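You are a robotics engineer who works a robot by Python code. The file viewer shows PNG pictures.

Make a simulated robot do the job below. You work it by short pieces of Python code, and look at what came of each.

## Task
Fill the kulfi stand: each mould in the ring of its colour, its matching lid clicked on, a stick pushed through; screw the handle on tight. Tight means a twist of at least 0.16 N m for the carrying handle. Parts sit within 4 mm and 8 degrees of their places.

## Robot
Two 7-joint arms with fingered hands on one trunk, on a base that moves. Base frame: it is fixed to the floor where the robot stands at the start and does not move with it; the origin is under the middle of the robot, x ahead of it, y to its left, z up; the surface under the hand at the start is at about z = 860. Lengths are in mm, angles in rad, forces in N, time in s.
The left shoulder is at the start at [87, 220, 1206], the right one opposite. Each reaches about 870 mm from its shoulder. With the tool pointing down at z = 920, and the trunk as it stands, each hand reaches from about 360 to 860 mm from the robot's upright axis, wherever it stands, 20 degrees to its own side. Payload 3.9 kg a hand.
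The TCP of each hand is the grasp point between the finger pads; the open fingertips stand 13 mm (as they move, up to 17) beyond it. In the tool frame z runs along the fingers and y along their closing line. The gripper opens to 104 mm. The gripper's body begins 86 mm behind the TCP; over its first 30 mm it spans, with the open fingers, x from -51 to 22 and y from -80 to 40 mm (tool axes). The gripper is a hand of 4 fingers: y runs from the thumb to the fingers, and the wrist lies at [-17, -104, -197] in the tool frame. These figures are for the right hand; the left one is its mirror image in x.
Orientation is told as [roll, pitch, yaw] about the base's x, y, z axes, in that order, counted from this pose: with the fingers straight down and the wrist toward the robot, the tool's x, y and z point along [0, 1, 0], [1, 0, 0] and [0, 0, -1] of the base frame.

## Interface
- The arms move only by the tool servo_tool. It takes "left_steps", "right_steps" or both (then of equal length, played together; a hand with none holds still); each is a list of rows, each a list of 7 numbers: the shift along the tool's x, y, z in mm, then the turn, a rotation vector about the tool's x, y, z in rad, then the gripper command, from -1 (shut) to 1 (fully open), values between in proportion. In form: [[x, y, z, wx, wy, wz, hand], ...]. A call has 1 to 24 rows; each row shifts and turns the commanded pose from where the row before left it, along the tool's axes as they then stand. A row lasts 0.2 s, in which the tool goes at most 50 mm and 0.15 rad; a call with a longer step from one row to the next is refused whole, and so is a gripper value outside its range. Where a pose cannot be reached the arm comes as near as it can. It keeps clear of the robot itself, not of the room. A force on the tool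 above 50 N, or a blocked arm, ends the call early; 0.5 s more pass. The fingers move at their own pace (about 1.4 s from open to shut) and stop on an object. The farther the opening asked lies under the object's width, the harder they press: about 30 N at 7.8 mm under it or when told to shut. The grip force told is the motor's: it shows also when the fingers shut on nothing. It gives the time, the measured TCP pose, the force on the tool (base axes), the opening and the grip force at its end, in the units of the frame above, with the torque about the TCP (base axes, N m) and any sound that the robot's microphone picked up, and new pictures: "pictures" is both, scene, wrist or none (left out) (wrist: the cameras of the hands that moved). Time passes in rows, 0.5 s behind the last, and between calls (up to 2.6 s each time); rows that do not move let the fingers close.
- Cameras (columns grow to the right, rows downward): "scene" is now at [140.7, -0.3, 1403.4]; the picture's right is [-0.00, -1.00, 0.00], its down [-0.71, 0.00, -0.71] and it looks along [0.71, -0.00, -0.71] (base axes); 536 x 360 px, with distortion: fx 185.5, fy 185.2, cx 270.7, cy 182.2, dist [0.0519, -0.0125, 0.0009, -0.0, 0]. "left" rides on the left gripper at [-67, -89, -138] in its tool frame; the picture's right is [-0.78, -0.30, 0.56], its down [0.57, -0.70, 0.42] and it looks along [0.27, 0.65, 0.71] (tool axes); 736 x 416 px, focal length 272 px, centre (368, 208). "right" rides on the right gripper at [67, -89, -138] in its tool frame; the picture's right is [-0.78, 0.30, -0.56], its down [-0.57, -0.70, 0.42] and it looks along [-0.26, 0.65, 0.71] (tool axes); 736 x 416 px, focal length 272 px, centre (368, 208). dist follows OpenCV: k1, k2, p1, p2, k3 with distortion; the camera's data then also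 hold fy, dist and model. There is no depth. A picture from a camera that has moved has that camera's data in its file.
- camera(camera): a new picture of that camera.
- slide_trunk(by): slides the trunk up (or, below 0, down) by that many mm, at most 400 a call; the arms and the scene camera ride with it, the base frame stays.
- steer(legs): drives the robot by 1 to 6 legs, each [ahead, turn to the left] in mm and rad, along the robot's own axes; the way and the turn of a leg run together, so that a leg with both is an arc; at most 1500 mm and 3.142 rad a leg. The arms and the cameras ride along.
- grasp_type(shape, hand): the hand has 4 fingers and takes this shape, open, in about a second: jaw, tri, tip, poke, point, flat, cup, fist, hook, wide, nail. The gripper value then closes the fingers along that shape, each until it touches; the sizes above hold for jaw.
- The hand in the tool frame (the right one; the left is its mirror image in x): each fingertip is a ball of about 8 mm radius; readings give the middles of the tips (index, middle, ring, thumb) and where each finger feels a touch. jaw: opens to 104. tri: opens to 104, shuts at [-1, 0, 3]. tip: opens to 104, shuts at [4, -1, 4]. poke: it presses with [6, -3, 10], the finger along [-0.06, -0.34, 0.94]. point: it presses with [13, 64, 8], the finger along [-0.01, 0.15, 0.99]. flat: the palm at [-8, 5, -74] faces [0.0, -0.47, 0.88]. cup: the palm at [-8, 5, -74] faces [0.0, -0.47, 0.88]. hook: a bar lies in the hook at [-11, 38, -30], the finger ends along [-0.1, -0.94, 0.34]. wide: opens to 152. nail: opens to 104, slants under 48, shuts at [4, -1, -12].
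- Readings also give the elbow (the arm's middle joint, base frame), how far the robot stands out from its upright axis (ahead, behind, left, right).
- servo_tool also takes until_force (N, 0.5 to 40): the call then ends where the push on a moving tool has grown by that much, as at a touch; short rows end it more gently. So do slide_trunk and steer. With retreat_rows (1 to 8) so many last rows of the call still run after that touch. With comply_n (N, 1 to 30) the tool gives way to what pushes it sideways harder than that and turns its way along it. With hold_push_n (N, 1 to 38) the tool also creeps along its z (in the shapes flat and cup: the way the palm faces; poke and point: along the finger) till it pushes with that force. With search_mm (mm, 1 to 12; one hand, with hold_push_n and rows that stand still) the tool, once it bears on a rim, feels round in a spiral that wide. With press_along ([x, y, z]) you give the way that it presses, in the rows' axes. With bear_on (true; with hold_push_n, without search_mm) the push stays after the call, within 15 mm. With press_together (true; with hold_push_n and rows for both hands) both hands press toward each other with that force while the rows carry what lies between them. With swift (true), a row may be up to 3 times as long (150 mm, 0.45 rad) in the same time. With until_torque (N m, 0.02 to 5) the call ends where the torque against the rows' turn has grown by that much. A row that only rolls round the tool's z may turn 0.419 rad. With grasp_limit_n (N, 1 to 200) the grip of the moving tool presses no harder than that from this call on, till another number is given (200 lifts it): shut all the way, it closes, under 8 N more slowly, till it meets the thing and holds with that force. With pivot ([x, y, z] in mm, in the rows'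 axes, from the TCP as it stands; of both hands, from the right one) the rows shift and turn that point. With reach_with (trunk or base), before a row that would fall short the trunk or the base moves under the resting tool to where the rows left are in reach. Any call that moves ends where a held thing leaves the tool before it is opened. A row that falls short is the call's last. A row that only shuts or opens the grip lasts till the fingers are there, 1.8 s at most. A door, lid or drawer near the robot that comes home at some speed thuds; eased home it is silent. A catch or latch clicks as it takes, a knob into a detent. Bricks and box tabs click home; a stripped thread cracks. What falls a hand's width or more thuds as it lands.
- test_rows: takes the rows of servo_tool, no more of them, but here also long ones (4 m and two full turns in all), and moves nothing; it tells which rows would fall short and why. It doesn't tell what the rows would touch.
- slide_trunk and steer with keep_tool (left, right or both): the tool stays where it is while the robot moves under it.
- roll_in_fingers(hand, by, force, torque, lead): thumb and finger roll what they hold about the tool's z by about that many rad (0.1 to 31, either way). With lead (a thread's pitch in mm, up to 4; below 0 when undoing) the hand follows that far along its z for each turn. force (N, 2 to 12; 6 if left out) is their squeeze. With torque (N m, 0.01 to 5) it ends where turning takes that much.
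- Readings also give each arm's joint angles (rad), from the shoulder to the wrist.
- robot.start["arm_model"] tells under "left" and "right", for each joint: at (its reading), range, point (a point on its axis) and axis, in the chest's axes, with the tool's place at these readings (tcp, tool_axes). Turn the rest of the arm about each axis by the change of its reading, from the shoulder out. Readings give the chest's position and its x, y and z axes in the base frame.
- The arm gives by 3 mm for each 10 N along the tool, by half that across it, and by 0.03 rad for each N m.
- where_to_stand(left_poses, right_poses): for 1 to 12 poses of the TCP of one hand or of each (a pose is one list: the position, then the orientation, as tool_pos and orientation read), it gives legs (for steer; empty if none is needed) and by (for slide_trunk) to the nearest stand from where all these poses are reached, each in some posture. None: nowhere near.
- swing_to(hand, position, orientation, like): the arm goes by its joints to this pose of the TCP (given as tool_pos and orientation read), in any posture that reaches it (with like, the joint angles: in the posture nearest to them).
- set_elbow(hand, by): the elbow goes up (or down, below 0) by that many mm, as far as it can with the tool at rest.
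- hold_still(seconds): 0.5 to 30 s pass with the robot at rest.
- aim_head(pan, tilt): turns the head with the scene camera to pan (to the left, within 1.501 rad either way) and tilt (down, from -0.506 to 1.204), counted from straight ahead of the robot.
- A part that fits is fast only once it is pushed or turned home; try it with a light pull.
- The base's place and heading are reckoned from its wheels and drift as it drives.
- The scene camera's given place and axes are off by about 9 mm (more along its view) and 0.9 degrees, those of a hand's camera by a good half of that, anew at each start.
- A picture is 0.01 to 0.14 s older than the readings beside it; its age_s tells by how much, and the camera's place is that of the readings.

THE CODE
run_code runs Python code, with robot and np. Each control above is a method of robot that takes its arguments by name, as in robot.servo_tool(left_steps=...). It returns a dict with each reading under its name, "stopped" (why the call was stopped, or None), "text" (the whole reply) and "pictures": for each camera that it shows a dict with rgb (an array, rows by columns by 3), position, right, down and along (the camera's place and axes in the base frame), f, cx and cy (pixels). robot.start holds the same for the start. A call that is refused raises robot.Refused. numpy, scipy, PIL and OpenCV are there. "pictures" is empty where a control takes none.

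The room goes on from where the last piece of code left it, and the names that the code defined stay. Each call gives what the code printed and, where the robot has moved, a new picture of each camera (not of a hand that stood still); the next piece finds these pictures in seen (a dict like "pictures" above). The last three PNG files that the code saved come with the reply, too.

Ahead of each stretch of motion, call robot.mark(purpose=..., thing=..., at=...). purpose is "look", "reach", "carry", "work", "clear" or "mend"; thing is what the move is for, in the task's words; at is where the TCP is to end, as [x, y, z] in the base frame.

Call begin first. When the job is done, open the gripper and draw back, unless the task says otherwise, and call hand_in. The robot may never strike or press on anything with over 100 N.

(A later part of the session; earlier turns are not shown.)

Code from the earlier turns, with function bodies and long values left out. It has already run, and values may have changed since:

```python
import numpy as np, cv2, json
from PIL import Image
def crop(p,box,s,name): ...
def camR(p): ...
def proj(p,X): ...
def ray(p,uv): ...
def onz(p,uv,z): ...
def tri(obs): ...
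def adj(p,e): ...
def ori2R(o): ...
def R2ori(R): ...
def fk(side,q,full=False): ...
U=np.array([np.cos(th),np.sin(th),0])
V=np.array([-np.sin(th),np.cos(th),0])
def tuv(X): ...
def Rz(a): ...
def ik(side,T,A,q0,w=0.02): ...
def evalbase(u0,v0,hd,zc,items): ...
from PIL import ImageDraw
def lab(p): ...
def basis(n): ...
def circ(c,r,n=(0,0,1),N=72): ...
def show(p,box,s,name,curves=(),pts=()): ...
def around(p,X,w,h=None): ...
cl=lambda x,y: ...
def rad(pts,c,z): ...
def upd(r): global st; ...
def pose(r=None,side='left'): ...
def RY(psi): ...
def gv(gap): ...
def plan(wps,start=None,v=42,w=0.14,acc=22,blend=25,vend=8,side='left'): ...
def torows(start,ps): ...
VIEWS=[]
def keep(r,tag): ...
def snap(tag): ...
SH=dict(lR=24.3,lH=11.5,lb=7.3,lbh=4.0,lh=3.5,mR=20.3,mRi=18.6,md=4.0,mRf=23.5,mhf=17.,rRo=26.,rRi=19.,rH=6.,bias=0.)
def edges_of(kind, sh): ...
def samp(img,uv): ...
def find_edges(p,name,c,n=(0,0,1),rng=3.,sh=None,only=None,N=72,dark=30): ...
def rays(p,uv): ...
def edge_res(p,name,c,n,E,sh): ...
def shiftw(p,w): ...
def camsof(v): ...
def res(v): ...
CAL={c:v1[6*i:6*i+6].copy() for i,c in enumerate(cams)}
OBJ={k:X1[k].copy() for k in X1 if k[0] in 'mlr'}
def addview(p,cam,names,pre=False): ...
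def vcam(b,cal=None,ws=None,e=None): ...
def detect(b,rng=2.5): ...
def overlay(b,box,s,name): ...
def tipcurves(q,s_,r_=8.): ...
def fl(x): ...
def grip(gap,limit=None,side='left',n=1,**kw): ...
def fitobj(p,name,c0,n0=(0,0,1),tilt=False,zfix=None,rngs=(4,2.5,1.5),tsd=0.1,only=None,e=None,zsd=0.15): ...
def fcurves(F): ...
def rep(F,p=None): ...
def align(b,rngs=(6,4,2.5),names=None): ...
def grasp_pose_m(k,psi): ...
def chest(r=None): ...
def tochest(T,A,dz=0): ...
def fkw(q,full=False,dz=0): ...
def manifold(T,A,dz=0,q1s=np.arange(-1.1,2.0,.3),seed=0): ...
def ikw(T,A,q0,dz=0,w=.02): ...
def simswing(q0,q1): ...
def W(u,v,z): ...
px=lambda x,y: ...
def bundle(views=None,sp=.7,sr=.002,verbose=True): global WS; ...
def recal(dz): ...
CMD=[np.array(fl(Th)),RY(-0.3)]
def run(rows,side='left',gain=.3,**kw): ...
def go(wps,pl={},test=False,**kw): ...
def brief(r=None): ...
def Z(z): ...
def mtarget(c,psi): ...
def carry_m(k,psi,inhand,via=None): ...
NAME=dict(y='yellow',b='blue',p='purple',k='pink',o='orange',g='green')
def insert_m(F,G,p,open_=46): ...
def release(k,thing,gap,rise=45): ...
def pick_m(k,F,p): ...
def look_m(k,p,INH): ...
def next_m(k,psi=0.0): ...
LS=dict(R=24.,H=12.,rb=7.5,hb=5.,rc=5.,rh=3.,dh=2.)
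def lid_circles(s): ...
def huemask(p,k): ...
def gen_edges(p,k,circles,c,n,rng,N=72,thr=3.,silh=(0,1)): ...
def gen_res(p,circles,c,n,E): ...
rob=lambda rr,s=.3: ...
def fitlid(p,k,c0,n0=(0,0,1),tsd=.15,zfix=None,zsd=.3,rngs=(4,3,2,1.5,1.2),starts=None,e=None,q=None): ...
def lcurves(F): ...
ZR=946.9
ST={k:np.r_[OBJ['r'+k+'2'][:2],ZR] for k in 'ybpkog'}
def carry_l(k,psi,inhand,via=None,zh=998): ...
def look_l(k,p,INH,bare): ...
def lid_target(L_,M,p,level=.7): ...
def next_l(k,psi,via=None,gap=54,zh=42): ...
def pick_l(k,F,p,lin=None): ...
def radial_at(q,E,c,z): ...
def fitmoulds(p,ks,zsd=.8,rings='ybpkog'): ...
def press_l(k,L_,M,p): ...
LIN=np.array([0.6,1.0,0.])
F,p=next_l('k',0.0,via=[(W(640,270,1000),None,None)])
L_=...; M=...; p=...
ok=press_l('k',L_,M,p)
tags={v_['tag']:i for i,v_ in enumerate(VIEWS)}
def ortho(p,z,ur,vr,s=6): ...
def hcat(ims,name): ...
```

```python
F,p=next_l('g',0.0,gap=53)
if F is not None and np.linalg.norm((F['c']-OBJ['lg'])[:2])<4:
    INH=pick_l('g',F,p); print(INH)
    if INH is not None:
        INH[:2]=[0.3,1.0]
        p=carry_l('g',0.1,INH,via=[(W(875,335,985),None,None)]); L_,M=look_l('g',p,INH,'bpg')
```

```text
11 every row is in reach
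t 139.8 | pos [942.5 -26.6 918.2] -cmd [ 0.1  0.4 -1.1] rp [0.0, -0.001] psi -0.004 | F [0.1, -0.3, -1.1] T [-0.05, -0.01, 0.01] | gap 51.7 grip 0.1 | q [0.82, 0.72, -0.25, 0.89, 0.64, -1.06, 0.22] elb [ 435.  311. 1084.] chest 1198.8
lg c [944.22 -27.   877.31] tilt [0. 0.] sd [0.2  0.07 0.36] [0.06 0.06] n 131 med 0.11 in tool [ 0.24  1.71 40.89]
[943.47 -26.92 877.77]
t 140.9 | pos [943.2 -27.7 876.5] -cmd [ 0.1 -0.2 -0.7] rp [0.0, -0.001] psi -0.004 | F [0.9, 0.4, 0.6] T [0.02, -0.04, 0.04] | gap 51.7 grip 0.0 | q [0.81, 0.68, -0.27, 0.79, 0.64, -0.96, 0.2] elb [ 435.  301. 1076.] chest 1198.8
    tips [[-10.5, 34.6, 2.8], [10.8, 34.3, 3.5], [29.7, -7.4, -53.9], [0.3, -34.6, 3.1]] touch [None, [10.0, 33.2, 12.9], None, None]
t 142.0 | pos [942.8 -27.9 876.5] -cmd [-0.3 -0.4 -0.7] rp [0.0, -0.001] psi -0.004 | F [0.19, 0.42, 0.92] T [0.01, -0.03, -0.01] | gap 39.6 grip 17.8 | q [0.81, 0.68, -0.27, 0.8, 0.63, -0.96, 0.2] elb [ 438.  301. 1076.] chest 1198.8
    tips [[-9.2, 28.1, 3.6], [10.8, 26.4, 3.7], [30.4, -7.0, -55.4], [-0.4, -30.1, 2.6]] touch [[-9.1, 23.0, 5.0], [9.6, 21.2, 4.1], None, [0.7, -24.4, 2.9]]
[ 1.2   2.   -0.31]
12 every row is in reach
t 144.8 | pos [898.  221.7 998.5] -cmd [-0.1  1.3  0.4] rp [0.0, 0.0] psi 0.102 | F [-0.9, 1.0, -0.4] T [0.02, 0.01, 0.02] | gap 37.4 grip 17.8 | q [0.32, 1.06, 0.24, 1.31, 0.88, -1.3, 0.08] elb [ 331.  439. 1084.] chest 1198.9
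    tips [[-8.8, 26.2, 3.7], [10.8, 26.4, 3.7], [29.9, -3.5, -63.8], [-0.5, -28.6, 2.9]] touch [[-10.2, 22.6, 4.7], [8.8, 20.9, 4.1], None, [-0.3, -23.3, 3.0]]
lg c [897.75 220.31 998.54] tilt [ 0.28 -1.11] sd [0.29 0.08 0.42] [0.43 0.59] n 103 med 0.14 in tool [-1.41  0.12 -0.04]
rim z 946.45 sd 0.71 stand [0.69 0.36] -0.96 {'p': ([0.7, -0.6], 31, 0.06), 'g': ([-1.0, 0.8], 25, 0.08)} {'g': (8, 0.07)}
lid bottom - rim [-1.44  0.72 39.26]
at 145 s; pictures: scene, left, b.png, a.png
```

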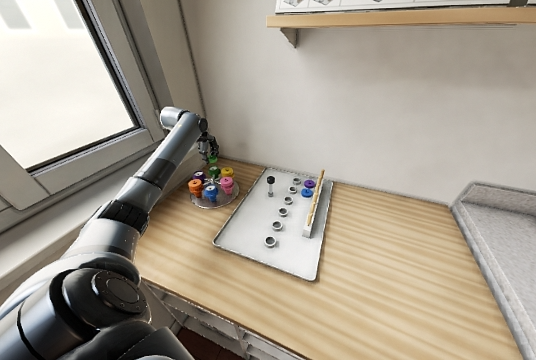

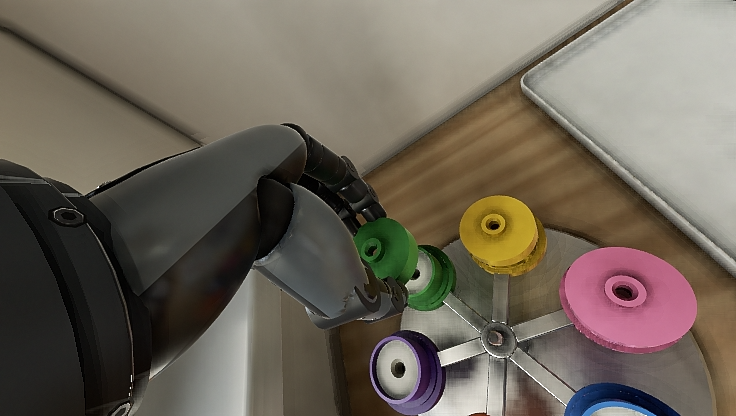

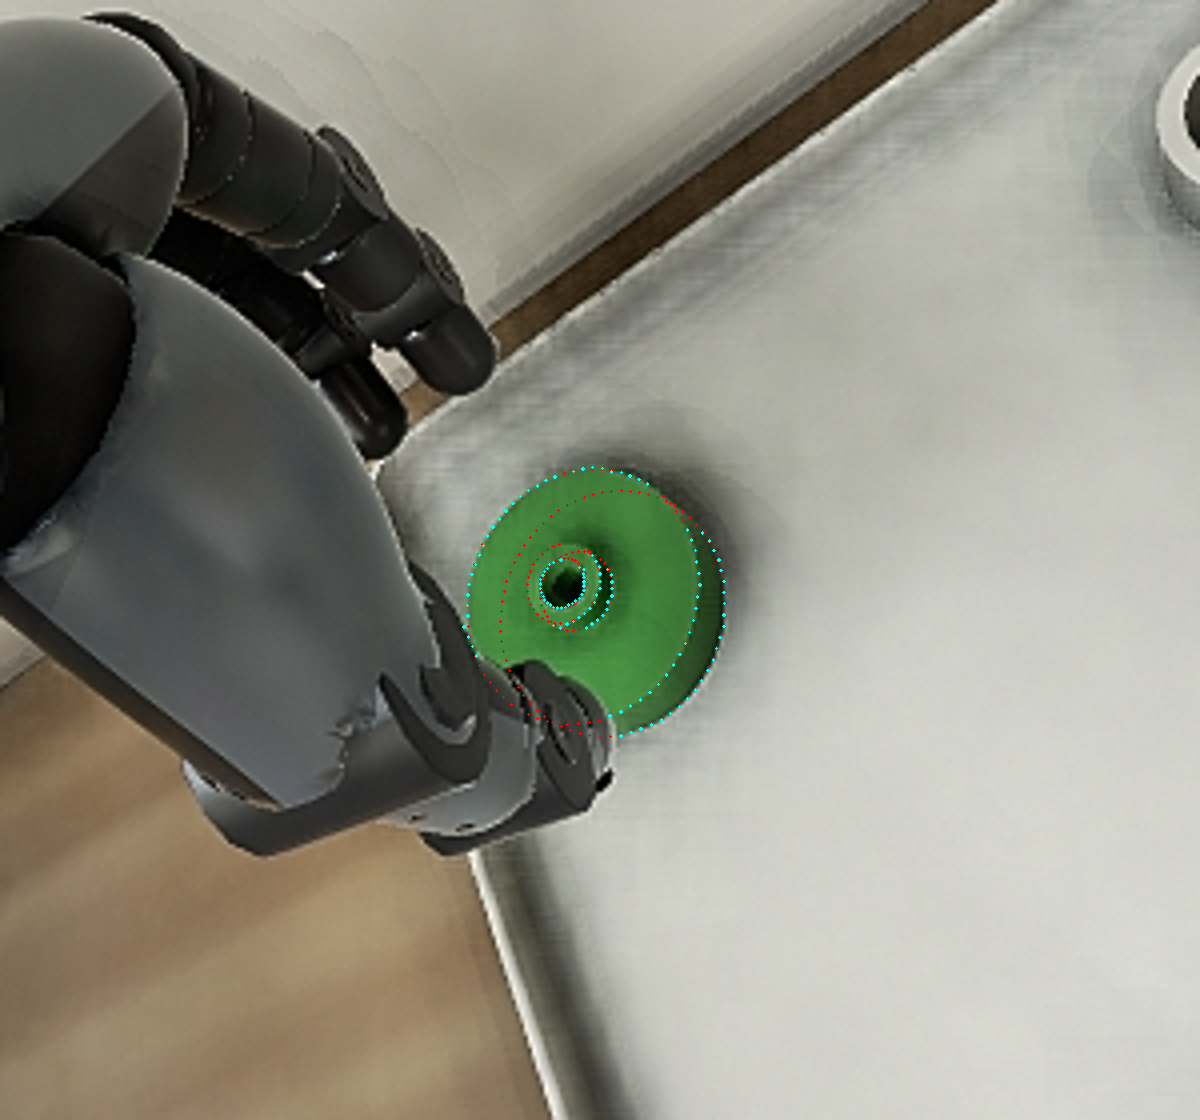

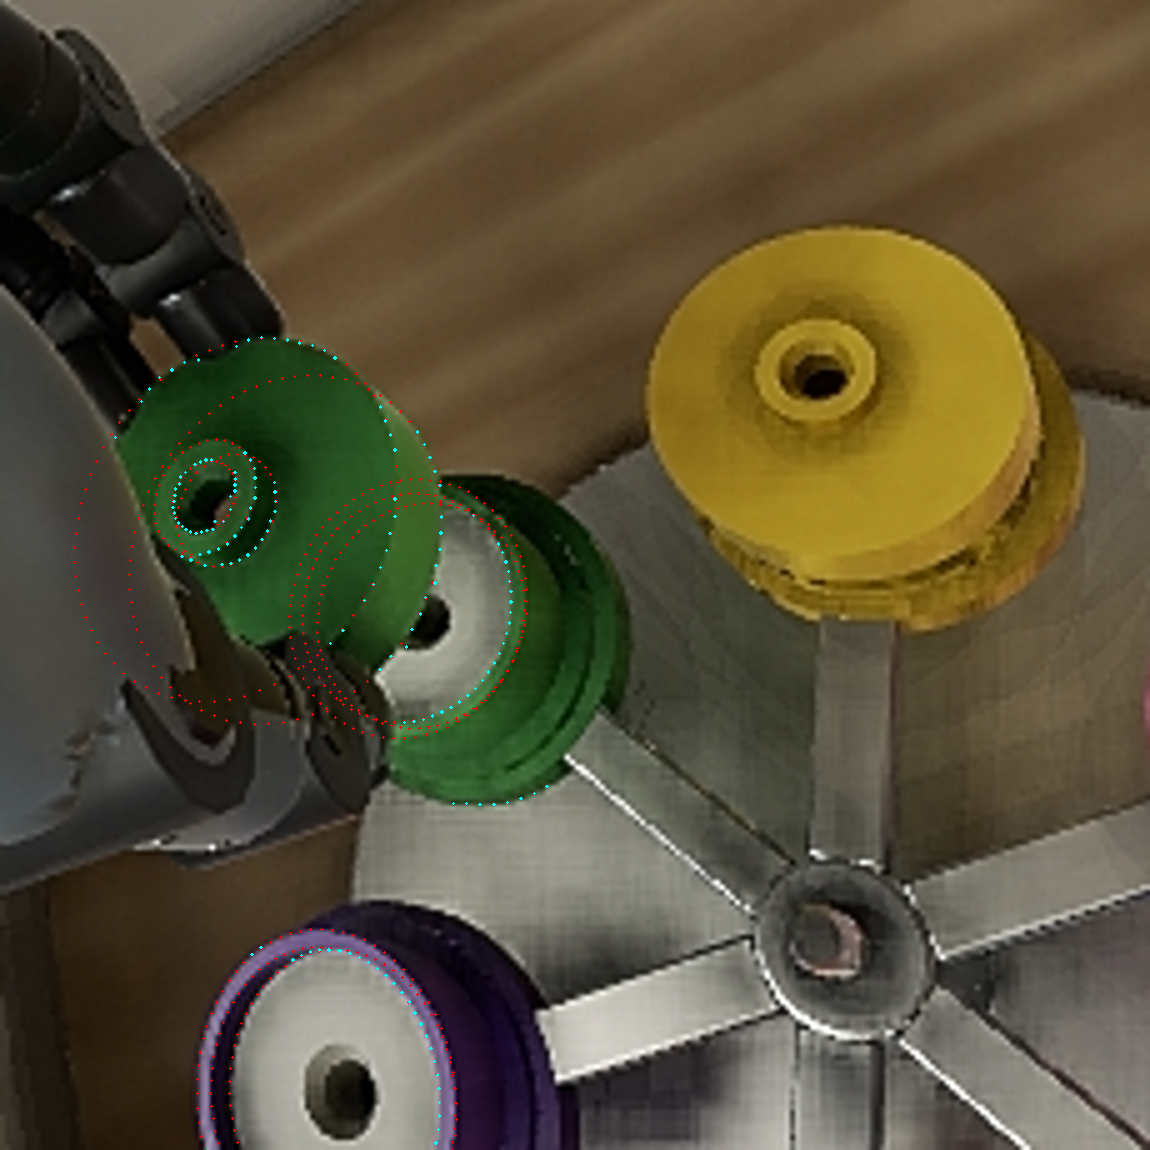

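```python
ok=press_l('g',L_,M,p); print(ok)
if ok:
    release('g','green lid',50)
    F,p=next_l('p',-0.42,gap=51,zh=42)
```

```text
t 146.1 | pos [898.2 219.7 959.8] -cmd [-0.9 -0.4 -0.8] rp [-0.009, -0.001] psi 0.102 | F [0.4, 0.3, 0.5] T [-0.02, 0.01, 0.03] | gap 37.4 grip 17.5 | q [0.3, 1.02, 0.23, 1.28, 0.86, -1.23, 0.06] elb [ 331.  433. 1074.] chest 1198.9
    tips [[-8.8, 26.2, 3.7], [10.8, 26.4, 3.7], [29.9, -3.5, -63.8], [-0.5, -28.6, 2.9]] touch [[-9.2, 23.2, 4.3], [9.3, 21.4, 4.3], None, [-0.1, -23.6, 3.0]]
t 148.3 | pos [899.6 220.5 950.1] -cmd [0.3 0.3 0.9] rp [-0.012, -0.009] psi 0.101 | F [0.4, 0.0, 3.1] T [0.0, 0.0, 0.02] | gap 37.8 grip 18.1 | q [0.29, 1.0, 0.22, 1.26, 0.86, -1.2, 0.05] elb [ 328.  431. 1066.] chest 1199.5
    tips [[-8.8, 26.2, 3.7], [10.8, 26.4, 3.7], [29.9, -3.5, -63.8], [-1.2, -29.2, 2.9]] touch [[-8.9, 21.9, 4.4], [8.9, 20.7, 4.0], None, [-1.3, -22.3, 3.4]]
    STOP stopped in row 7 (left hand): the force on the tool changed by as much as was asked; the commanded pose now li
    heard : snap
depth 8.875382820344385
True
t 149.7 | pos [898.4 220.2 946.7] -cmd [-0.9  0.  -2.5] rp [-0.012, -0.007] psi 0.101 | F [0.52, 0.17, 1.6] T [0.03, 0.02, 0.0] | gap 50.2 grip 0.1 | q [0.28, 1.0, 0.23, 1.27, 0.85, -1.2, 0.05] elb [ 328.  430. 1067.] chest 1199.5
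16 every row is in reach
t 153.1 | pos [ 877.1 -215.5  917.2] -cmd [ 0.7 -0.2 -1.8] rp [0.0, 0.003] psi -0.419 | F [1.1, 0.2, 0.7] T [-0.02, -0.01, -0.01] | gap 50.0 grip 0.0 | q [1.01, 0.5, -0.39, 0.78, 0.75, -1.04, -0.01] elb [ 464.  228. 1100.] chest 1199.5
lp c [ 875.92 -215.64  877.54] tilt [ 0. -0.] sd [0.21 0.08 0.37] [0.06 0.06] n 123 med 0.10 in tool [-0.93 -0.62 39.66]
[ 877.2  -215.54  877.7 ]
at 153 s; pictures: scene, left, c.png, b.png
```

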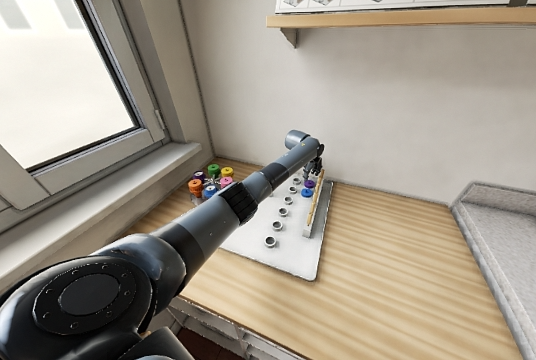

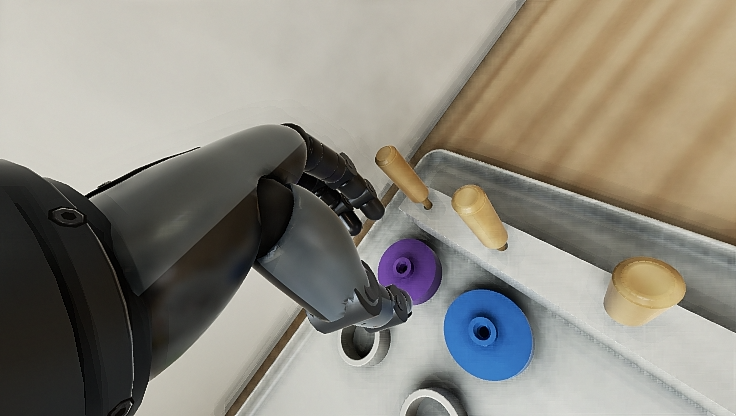

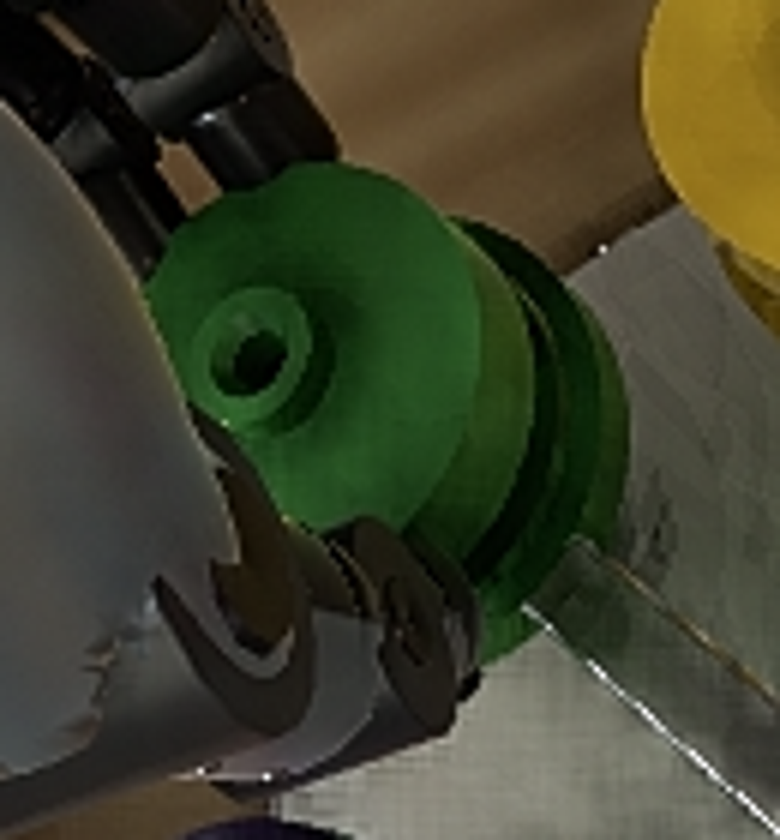

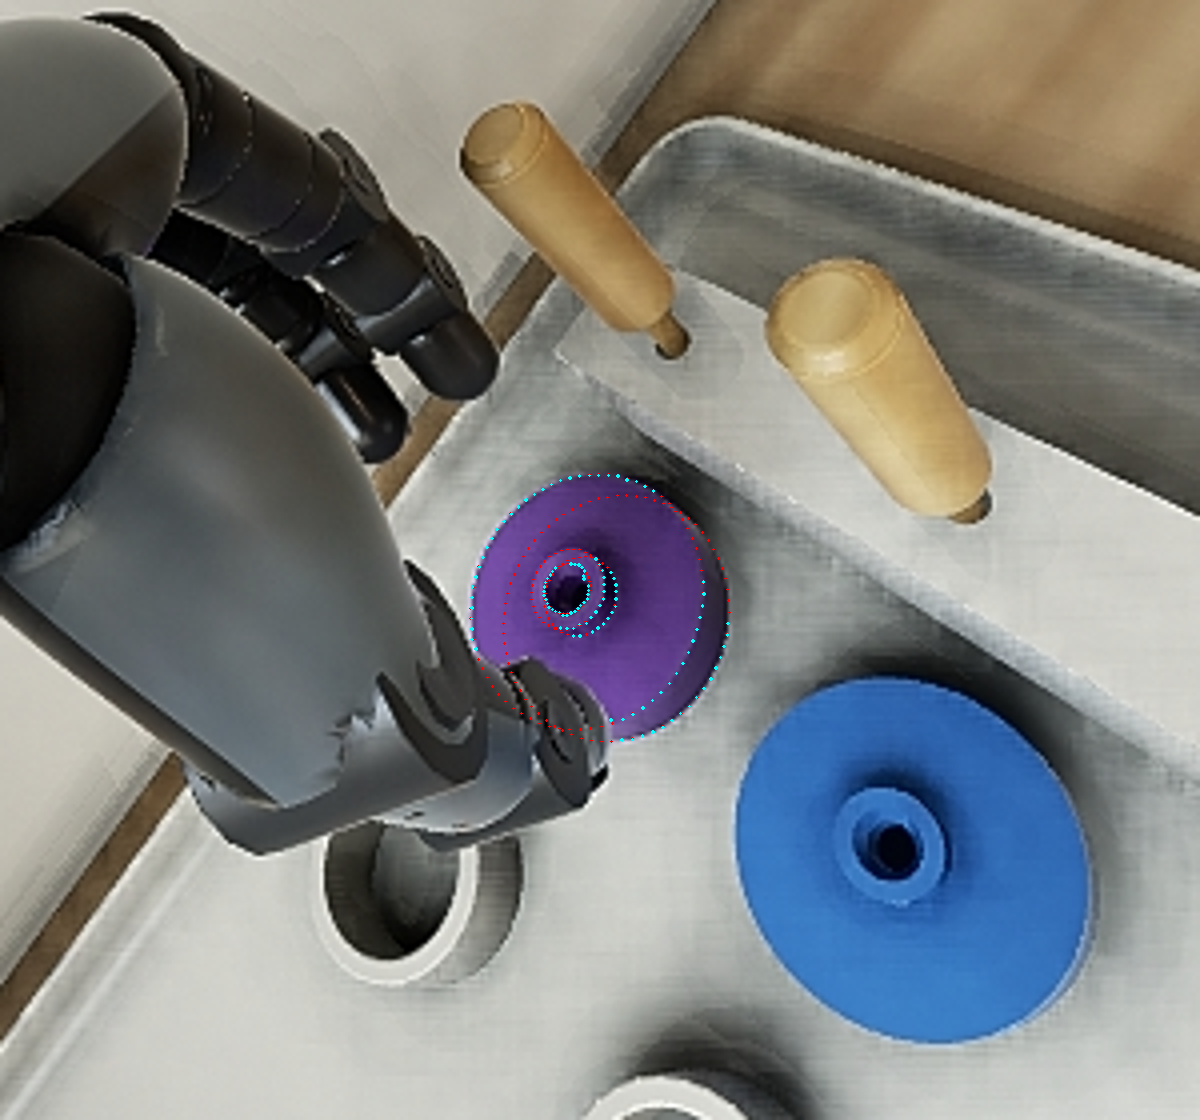

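```python
def pick_l_guard(k,F,p,lin):
    T,A=p['tool']; Tg=F['c']-A@lin-Z(0.2)+(CMD[0]-T)*0.7; A=CMD[1]
    r=go([(Tg+Z(30),A,None),(Tg,None,None)],pl=dict(v=5,vend=3,acc=12,blend=5),until_force=3,pictures='wrist'); brief(); pp=keep(r,'at lid '+k)
    show(pp,(300,150,520,380),5,'c.png')
    if pose()[0][2]>879: print('contact!'); return None
    r=grip(0,limit=18); brief()
    return np.array([0.0,0.8,pose()[0][2]-F['c'][2]+0.5]) if 36<r['left_finger_gap']<44 else None
INH=pick_l_guard('p',F,p,np.array([0.,1.0,0])); print(INH)
```

```text
t 155.3 | pos [ 874.7 -213.9  878.2] -cmd [-0.   0.6 -0.3] rp [0.0, 0.003] psi -0.419 | F [-0.1, 0.6, 0.9] T [0.01, -0.03, -0.01] | gap 50.1 grip 0.2 | q [1.0, 0.46, -0.41, 0.7, 0.75, -0.95, -0.04] elb [ 461.  222. 1095.] chest 1199.5
t 156.2 | pos [ 874.8 -214.   878.6] -cmd [0.1 0.5 0.1] rp [0.0, 0.003] psi -0.419 | F [-0.05, 0.09, 0.03] T [0.0, 0.01, -0.01] | gap 39.8 grip 17.4 | q [1.0, 0.46, -0.41, 0.7, 0.75, -0.95, -0.04] elb [ 461.  222. 1095.] chest 1199.5
    tips [[-8.5, 27.5, 3.8], [11.1, 28.0, 4.7], [30.1, -7.3, -55.8], [0.1, -29.3, 2.9]] touch [[-6.7, 22.3, 5.1], [8.8, 21.7, 4.0], None, [1.1, -22.6, 2.8]]
[0.   0.8  1.56]
at 156 s; pictures: scene, left, c.png
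```

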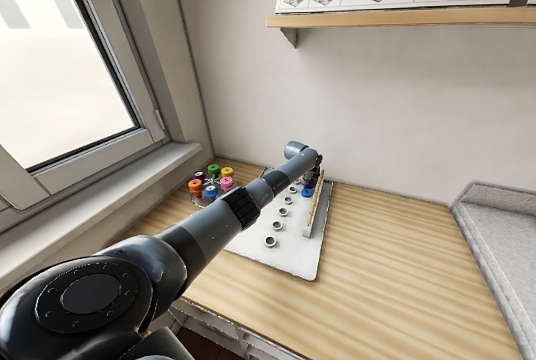

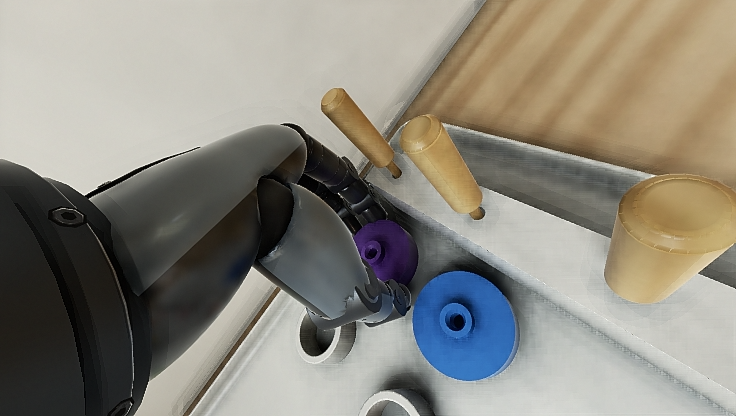

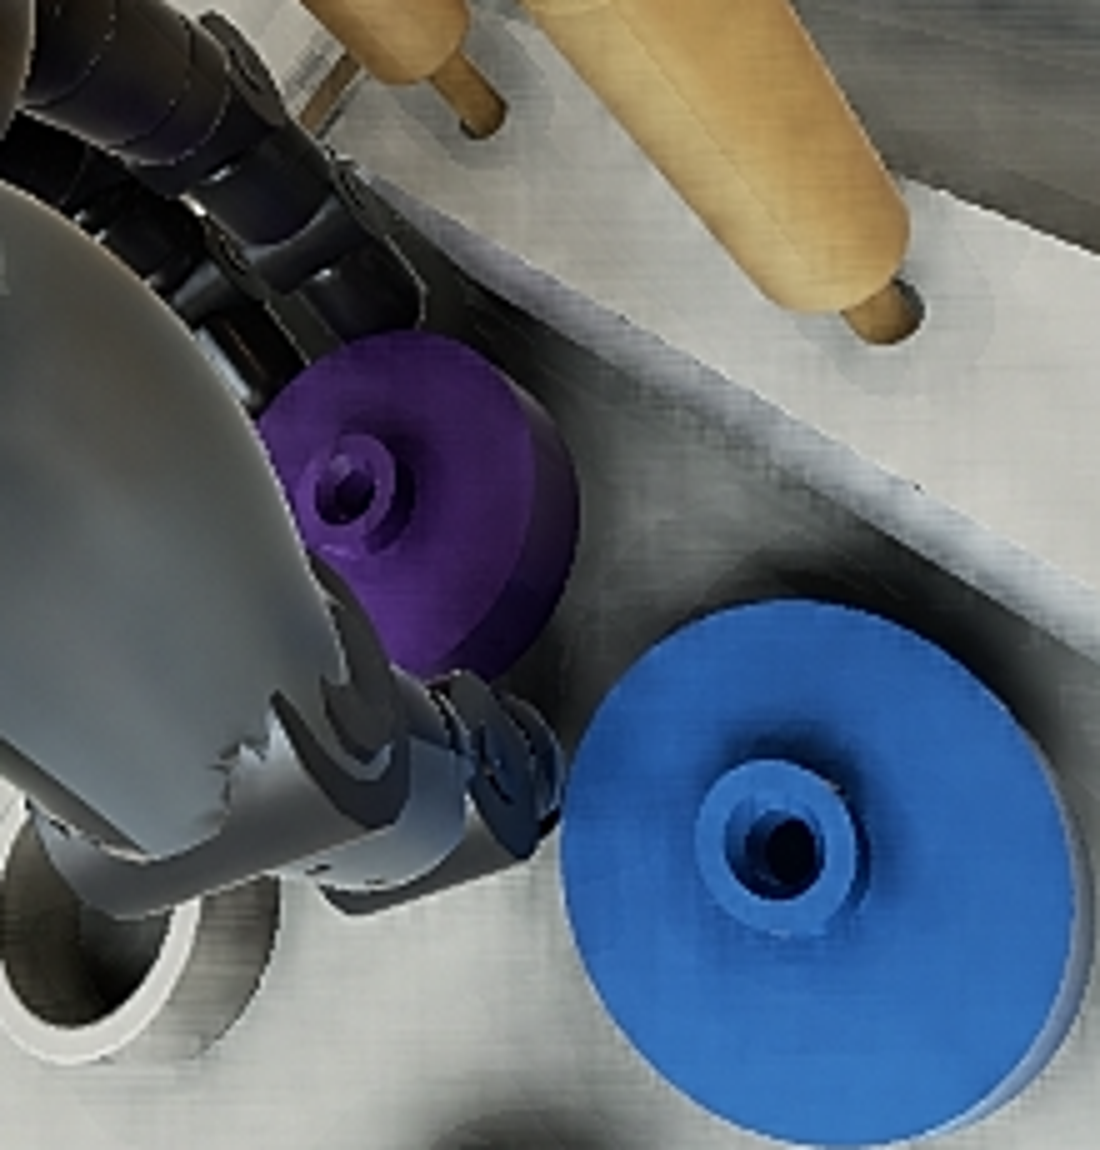

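```python
def look_l(k,p,INH,bare):
    T,A=p['tool']; L_=fitlid(p,k,T+A@INH,zfix=T[2]-INH[2],zsd=.7,tsd=.06); rep(L_,p)
    global ZR
    zs=[]
    for j in 'ybpkog':
        if j in bare or j==k: continue
        uv=proj(adj(p,CAL['left']),ST[j])[0]
        if 430<uv[0]<720 and 10<uv[1]<400 or (330<uv[1]<400 and 300<uv[0]<720):
            Fj=fitlid(p,j,ST[j]+Z(3),tsd=.02)
            if Fj: rep(Fj); zs.append(Fj['c'][2])
    C,Es,q=fitmoulds(p,bare)
    cv_=lcurves(L_)+[circ(C[j]+Z(dz),r_)[0] for j in bare for r_,dz,_,_ in edges_of('m',SH)[:3]]
    show(q,(330,150,560,380),5,'a.png',cv_,[L_['E'][:,1:3]]+[E[:,1:3] for E in Es.values()])
    print('lid bottom - rim',(L_['c']-L_['n']*LS['H']-C[k])); return L_,C[k]
p=carry_l('p',0.07,INH,via=[(W(892,125,1000),None,None)]); L_,M=look_l('p',p,INH,'bp')
```

```text
18 every row is in reach
t 160.2 | pos [853.3 274.1 995.2] -cmd [-0.2  0.1 -2. ] rp [-0.006, -0.002] psi 0.065 | F [0.0, 0.5, -0.3] T [0.01, 0.01, -0.01] | gap 38.2 grip 18.0 | q [0.09, 1.04, 0.48, 1.46, 0.94, -1.35, -0.02] elb [ 282.  456. 1067.] chest 1199.0
    tips [[-8.5, 27.5, 3.8], [11.1, 28.0, 4.7], [30.0, -4.8, -64.3], [1.2, -27.6, 2.5]] touch [[-7.2, 22.0, 4.3], [10.5, 23.6, 3.8], None, [0.8, -22.9, 2.9]]
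lp c [855.46 274.08 995.  ] tilt [0.26 1.43] sd [0.33 0.08 0.45] [0.47 0.63] n 103 med 0.16 in tool [0.61 2.08 0.2 ]
ly c [875.17 154.12 950.06] tilt [0.06 0.17] sd [0.29 0.22 0.45] [0.33 0.37] n 160 med 0.11
lk c [804.54 143.37 950.06] tilt [-0.17 -0.12] sd [0.09 0.17 0.32] [0.3  0.29] n 147 med 0.12
lo c [786.79 263.59 950.02] tilt [-0.25 -0.13] sd [0.13 0.08 0.51] [0.52 0.52] n 95 med 0.11
rim z 947.55 sd 0.34 stand [ 1.13 -1.17] 0.06 {'b': ([0.8, 0.6], 59, 0.2), 'p': ([1.4, -0.5], 30, 0.07)} {'y': (9, 0.12), 'b': (21, 0.12), 'k': (8, 0.55), 'o': (15, 0.13)}
lid bottom - rim [-1.5   1.63 34.62]
at 160 s; pictures: scene, left, a.png
```

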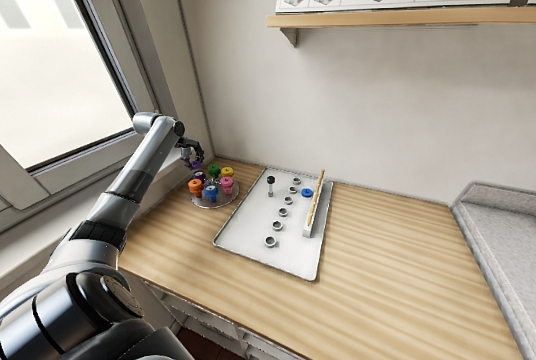

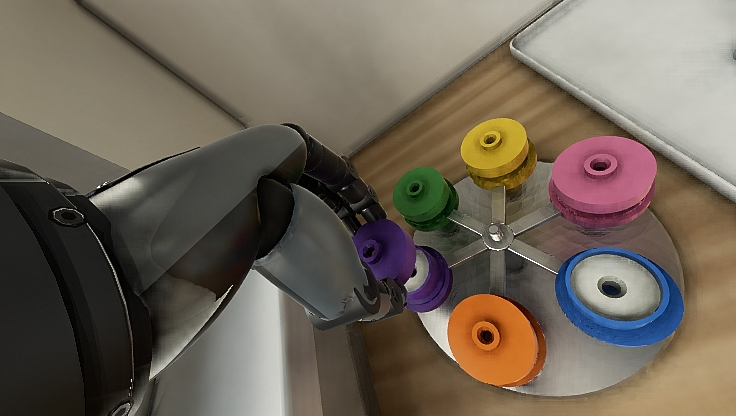

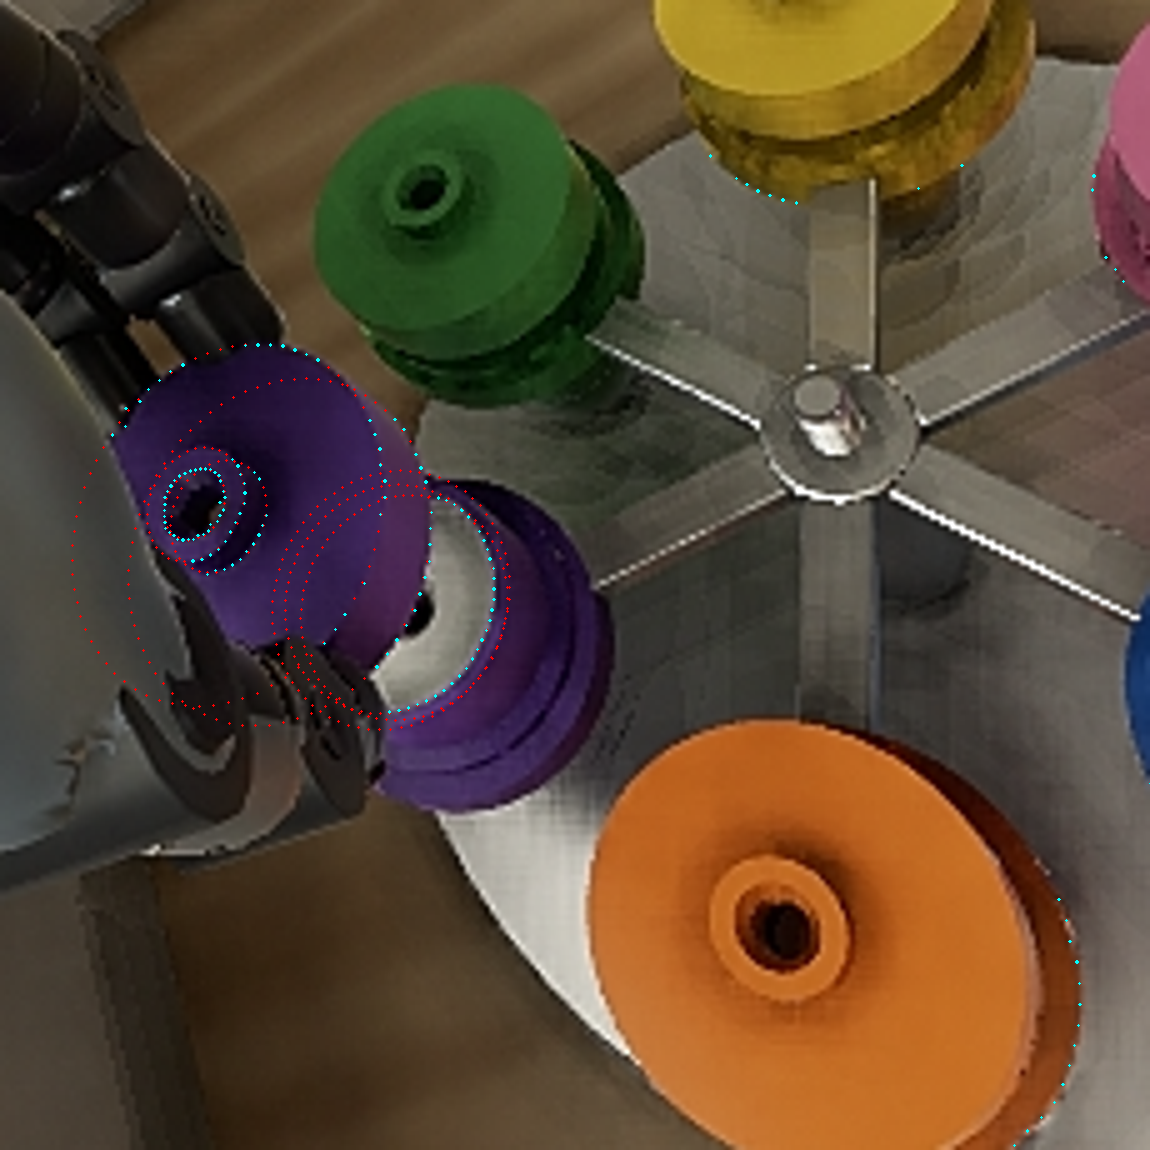

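```python
ok=press_l('p',L_,M,p); print(ok)
if ok:
    release('p','purple lid',48)
    LIN=np.array([0.3,1.0,0.])
    F,p=next_l('b',0.0,gap=52)
    if F is not None and np.linalg.norm((F['c']-OBJ['lb'])[:2])<4:
        INH=pick_l('b',F,p); print(INH)
        if INH is not None:
            INH[:2]=[0.3,1.0]
            p=carry_l('b',0.15,INH,via=[(W(826,122,1005),None,None)]); L_,M=look_l('b',p,INH,'b')
```

```text
t 161.5 | pos [855.  272.  963.5] -cmd [ 0.1 -0.1 -0.3] rp [0.012, 0.0] psi 0.066 | F [0.1, -1.0, -0.5] T [-0.03, -0.05, 0.0] | gap 38.2 grip 18.0 | q [0.08, 1.0, 0.44, 1.45, 0.9, -1.29, -0.03] elb [ 280.  453. 1057.] chest 1199.0
    tips [[-8.5, 27.5, 3.8], [11.1, 28.0, 4.7], [30.0, -4.8, -64.3], [1.2, -28.6, 2.1]] touch [[-7.0, 21.6, 4.6], [9.6, 23.6, 3.6], None, [0.6, -23.3, 3.2]]
t 163.4 | pos [855.5 273.3 948.2] -cmd [0.6 1.1 3.2] rp [0.015, -0.007] psi 0.074 | F [0.9, -0.4, 6.6] T [0.03, 0.01, -0.01] | gap 38.2 grip 18.3 | q [0.07, 0.98, 0.43, 1.44, 0.88, -1.25, -0.03] elb [ 281.  447. 1050.] chest 1199.6
    tips [[-9.1, 26.7, 4.1], [10.7, 27.7, 3.7], [30.0, -4.8, -64.3], [0.1, -29.1, 3.5]] touch [[-6.9, 21.6, 3.8], [9.4, 23.2, 3.5], None, [0.7, -22.9, 3.1]]
    heard : snap
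depth 13.752512914885301
True
t 165.5 | pos [856.4 271.9 948.2] -cmd [ 1.5 -0.3  3.2] rp [0.015, -0.007] psi 0.074 | F [0.02, 0.02, 0.24] T [0.01, 0.0, -0.02] | gap 48.0 grip 0.1 | q [0.07, 0.98, 0.43, 1.44, 0.88, -1.26, -0.03] elb [ 281.  447. 1050.] chest 1198.5
17 every row is in reach
t 169.2 | pos [ 814.2 -193.7  918.3] -cmd [ 0.2 -0.1 -1.1] rp [0.006, 0.0] psi 0.006 | F [0.7, 0.1, -1.2] T [0.0, 0.01, -0.03] | gap 51.0 grip 0.0 | q [0.73, 0.54, -0.42, 1.32, 0.35, -1.3, 0.7] elb [ 418.  270. 1036.] chest 1198.5
lb c [ 813.6  -193.79  877.11] tilt [0. 0.] sd [0.22 0.09 0.4 ] [0.06 0.06] n 116 med 0.15 in tool [-0.54 -0.53 41.19]
[ 814.9  -193.63  877.86]
t 170.6 | pos [ 813.3 -193.1  876.2] -cmd [ 0.6  0.4 -0.7] rp [0.006, 0.0] psi 0.006 | F [-0.4, 0.3, -0.3] T [0.0, 0.01, 0.0] | gap 51.1 grip 0.0 | q [0.69, 0.51, -0.44, 1.26, 0.32, -1.21, 0.71] elb [ 410.  270. 1020.] chest 1198.5
    tips [[-10.3, 33.1, 3.9], [10.6, 33.7, 4.3], [29.4, -6.8, -53.4], [-0.5, -34.4, 3.4]] touch [None, [7.8, 31.1, 12.9], None, None]
t 171.3 | pos [ 813.4 -193.3  876.3] -cmd [ 0.7  0.2 -0.6] rp [0.003, 0.0] psi 0.006 | F [-0.42, 0.29, 0.45] T [-0.01, 0.0, 0.01] | gap 42.9 grip 9.5 | q [0.69, 0.51, -0.44, 1.26, 0.32, -1.21, 0.71] elb [ 410.  270. 1020.] chest 1198.5
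    tips [[-8.3, 27.3, 4.0], [10.3, 26.9, 3.7], [29.4, -6.8, -53.4], [-0.2, -32.3, 2.4]] touch [[-7.7, 20.4, 3.4], [9.5, 22.3, 7.1], None, [-0.4, -25.1, 2.1]]
[ 1.2   2.   -0.31]
16 every row is in reach
t 174.8 | pos [760.2 200.8 997.4] -cmd [ 0.3  1.4 -0.4] rp [0.003, -0.007] psi 0.147 | F [0.4, 0.1, -0.1] T [-0.02, -0.01, -0.03] | gap 38.5 grip 17.4 | q [-0.09, 0.83, 0.52, 1.99, 0.73, -1.52, 0.3] elb [ 237.  437. 1014.] chest 1198.0
    tips [[-8.9, 26.3, 4.2], [10.3, 26.9, 3.7], [29.6, -5.0, -63.7], [0.0, -28.5, 3.5]] touch [[-8.0, 22.7, 3.9], [9.1, 22.3, 4.4], None, [-0.2, -23.3, 3.4]]
lb c [762.55 200.18 997.7 ] tilt [0.05 0.43] sd [0.3  0.09 0.41] [0.43 0.59] n 105 med 0.14 in tool [-0.1   2.43 -0.28]
rim z 947.75 sd 0.40 stand [0.57 0.45] -0.02 {'b': ([0.5, 0.2], 33, 0.07)} {'y': (11, 0.16), 'b': (21, 0.2), 'k': (17, 0.11), 'o': (13, 0.15)}
lid bottom - rim [ 0.58  0.6  37.11]
at 175 s; pictures: scene, left, c.png, b.png, a.png
```

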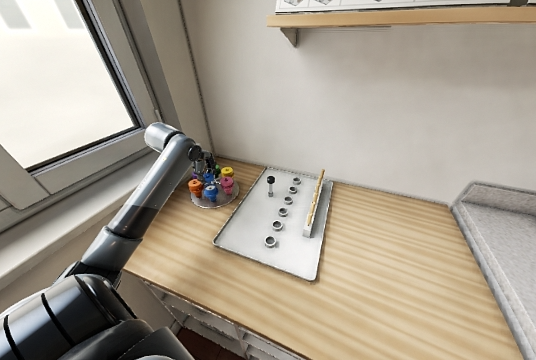

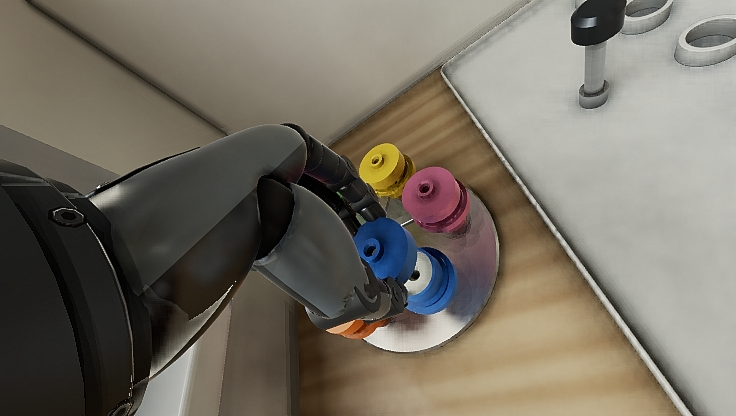

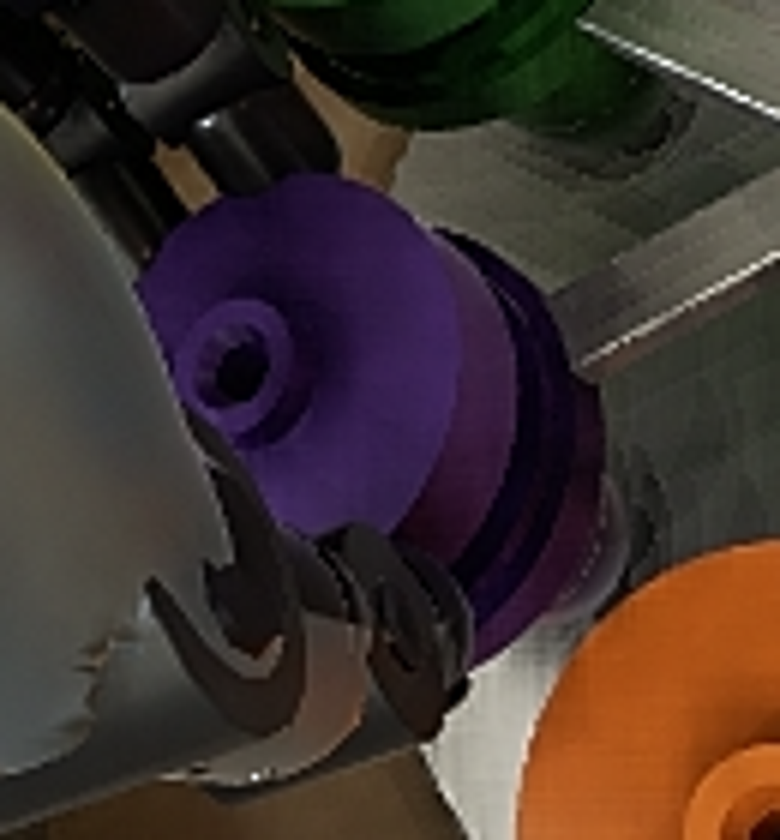

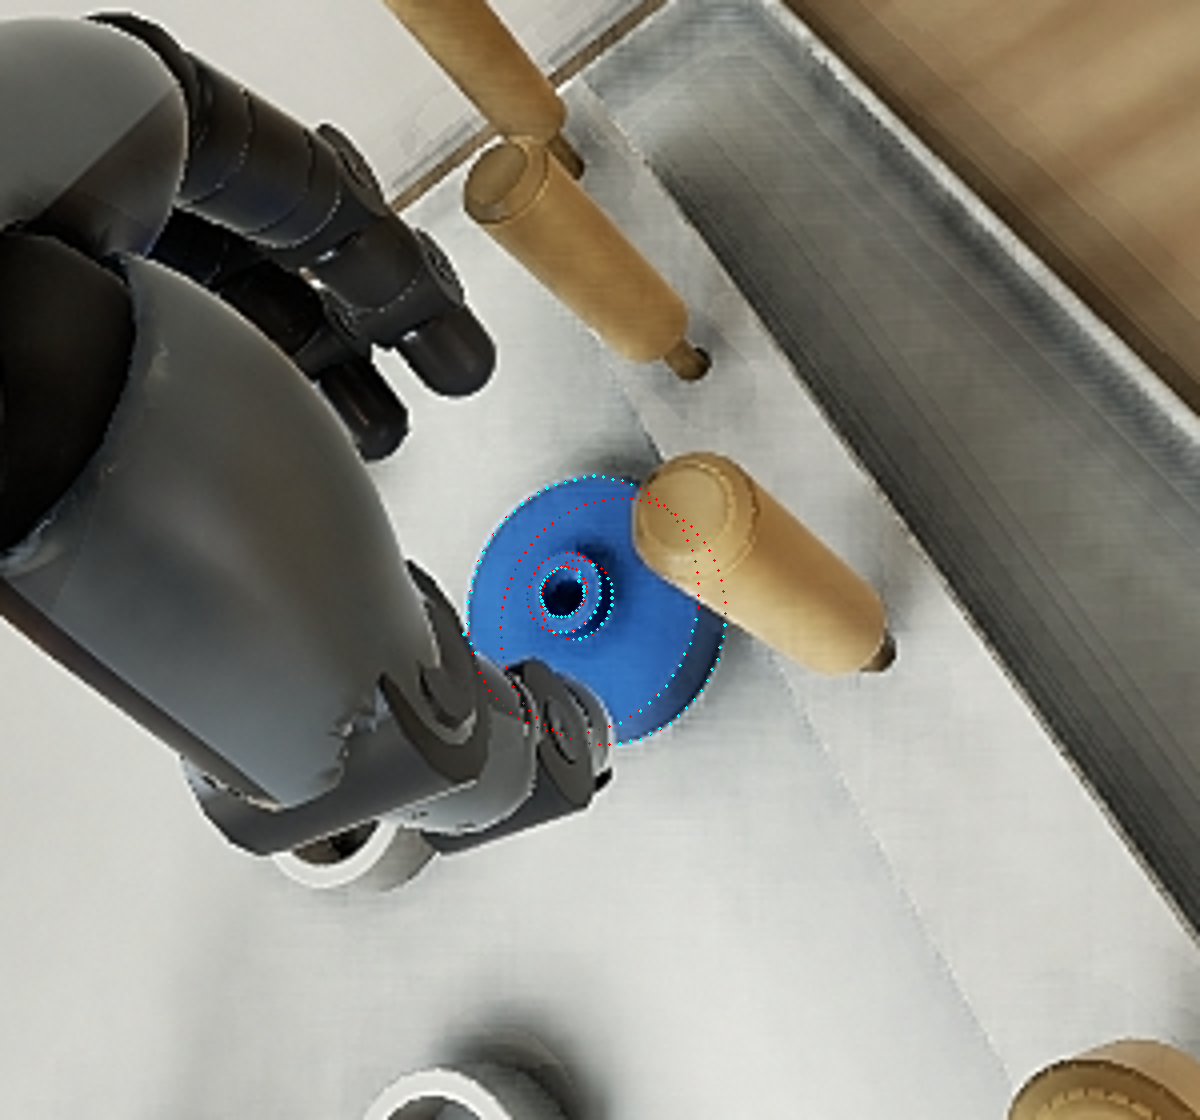

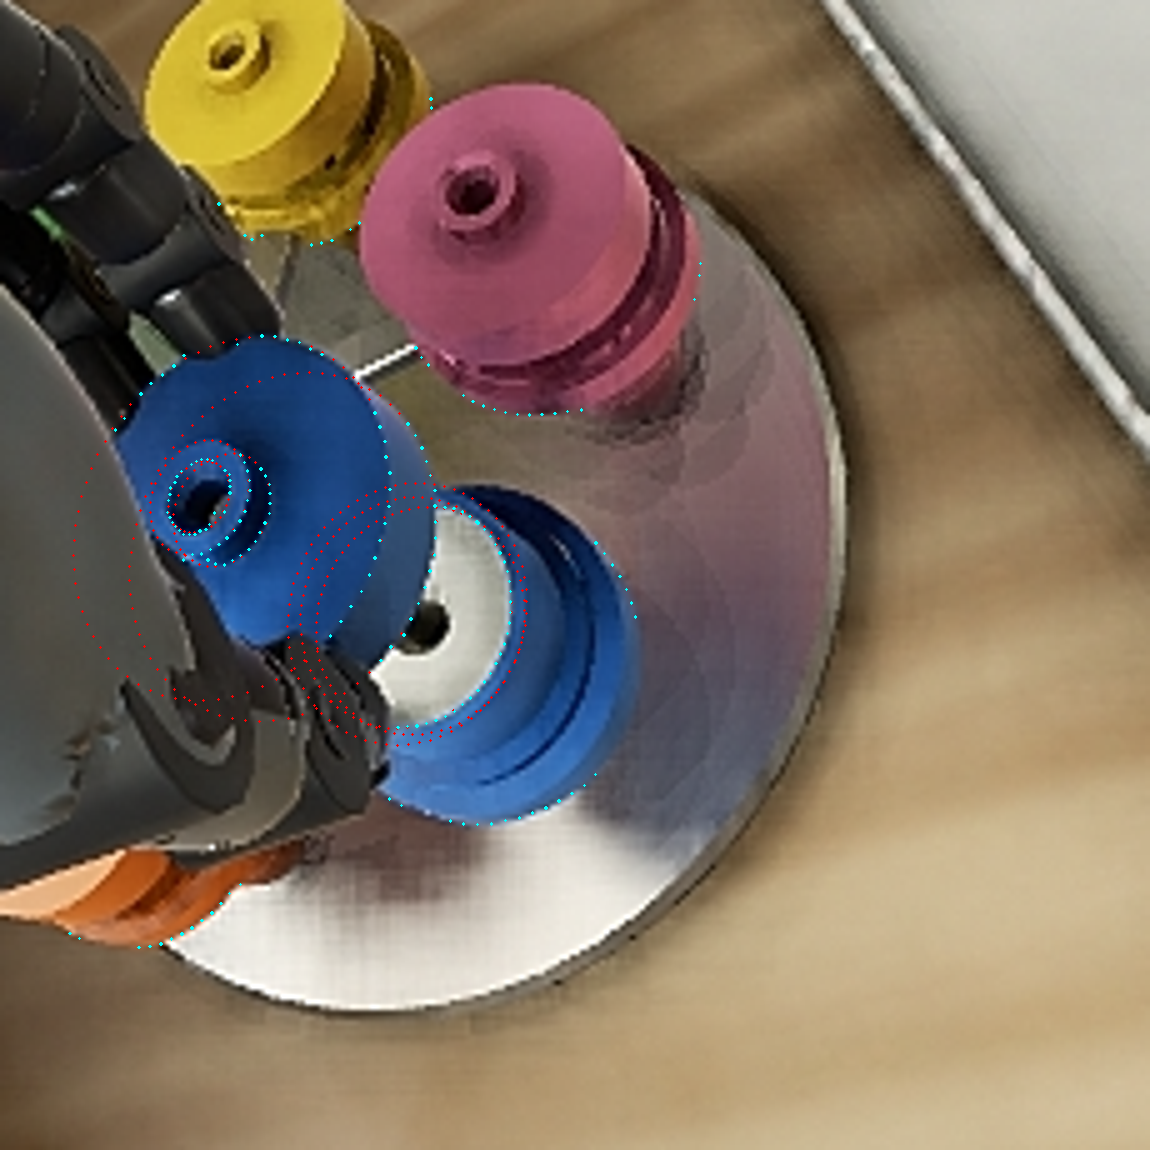

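```python
ok=press_l('b',L_,M,p); print(ok)
if ok: release('b','blue lid',50)
tags={v_['tag']:i for i,v_ in enumerate(VIEWS)}
show(VIEWS[tags['at lid p']],(300,70,540,240),6,'a.png')
show(VIEWS[tags['over purple']],(380,20,680,330),4,'b.png')
```

```text
t 176.1 | pos [760.4 199.6 960.7] -cmd [ 0.7  0.3 -1.3] rp [0.003, -0.006] psi 0.147 | F [0.1, 0.0, -0.6] T [-0.01, 0.03, -0.01] | gap 37.9 grip 17.9 | q [-0.13, 0.78, 0.48, 1.98, 0.68, -1.44, 0.29] elb [ 220.  430. 1002.] chest 1198.0
    tips [[-8.9, 26.3, 4.2], [10.3, 26.9, 3.7], [30.5, -4.5, -64.8], [0.0, -28.5, 3.5]] touch [[-8.3, 23.3, 4.2], [9.0, 22.2, 3.9], None, [-0.4, -23.1, 2.3]]
t 177.8 | pos [760.3 198.3 948.5] -cmd [ 0.9 -0.8  4.9] rp [0.005, -0.011] psi 0.149 | F [0.3, 0.2, 7.3] T [0.03, 0.04, -0.01] | gap 37.9 grip 18.1 | q [-0.14, 0.76, 0.47, 1.96, 0.66, -1.41, 0.28] elb [216. 427. 998.] chest 1197.4
    tips [[-8.9, 26.3, 4.2], [10.3, 26.6, 3.8], [30.5, -4.5, -64.8], [0.0, -28.5, 3.5]] touch [[-8.7, 21.4, 3.9], [9.2, 22.0, 4.4], None, [-0.6, -23.4, 3.3]]
    heard : snap
depth 12.083172419598895
True
t 180.1 | pos [761.2 199.5 948.4] -cmd [1.8 0.4 4.8] rp [0.005, -0.011] psi 0.147 | F [0.0, 0.11, 0.53] T [0.01, -0.01, 0.0] | gap 49.5 grip 0.2 | q [-0.14, 0.76, 0.47, 1.97, 0.66, -1.41, 0.28] elb [216. 427. 998.] chest 1199.0
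at 180 s; pictures: scene, left, c.png, a.png, b.png
```

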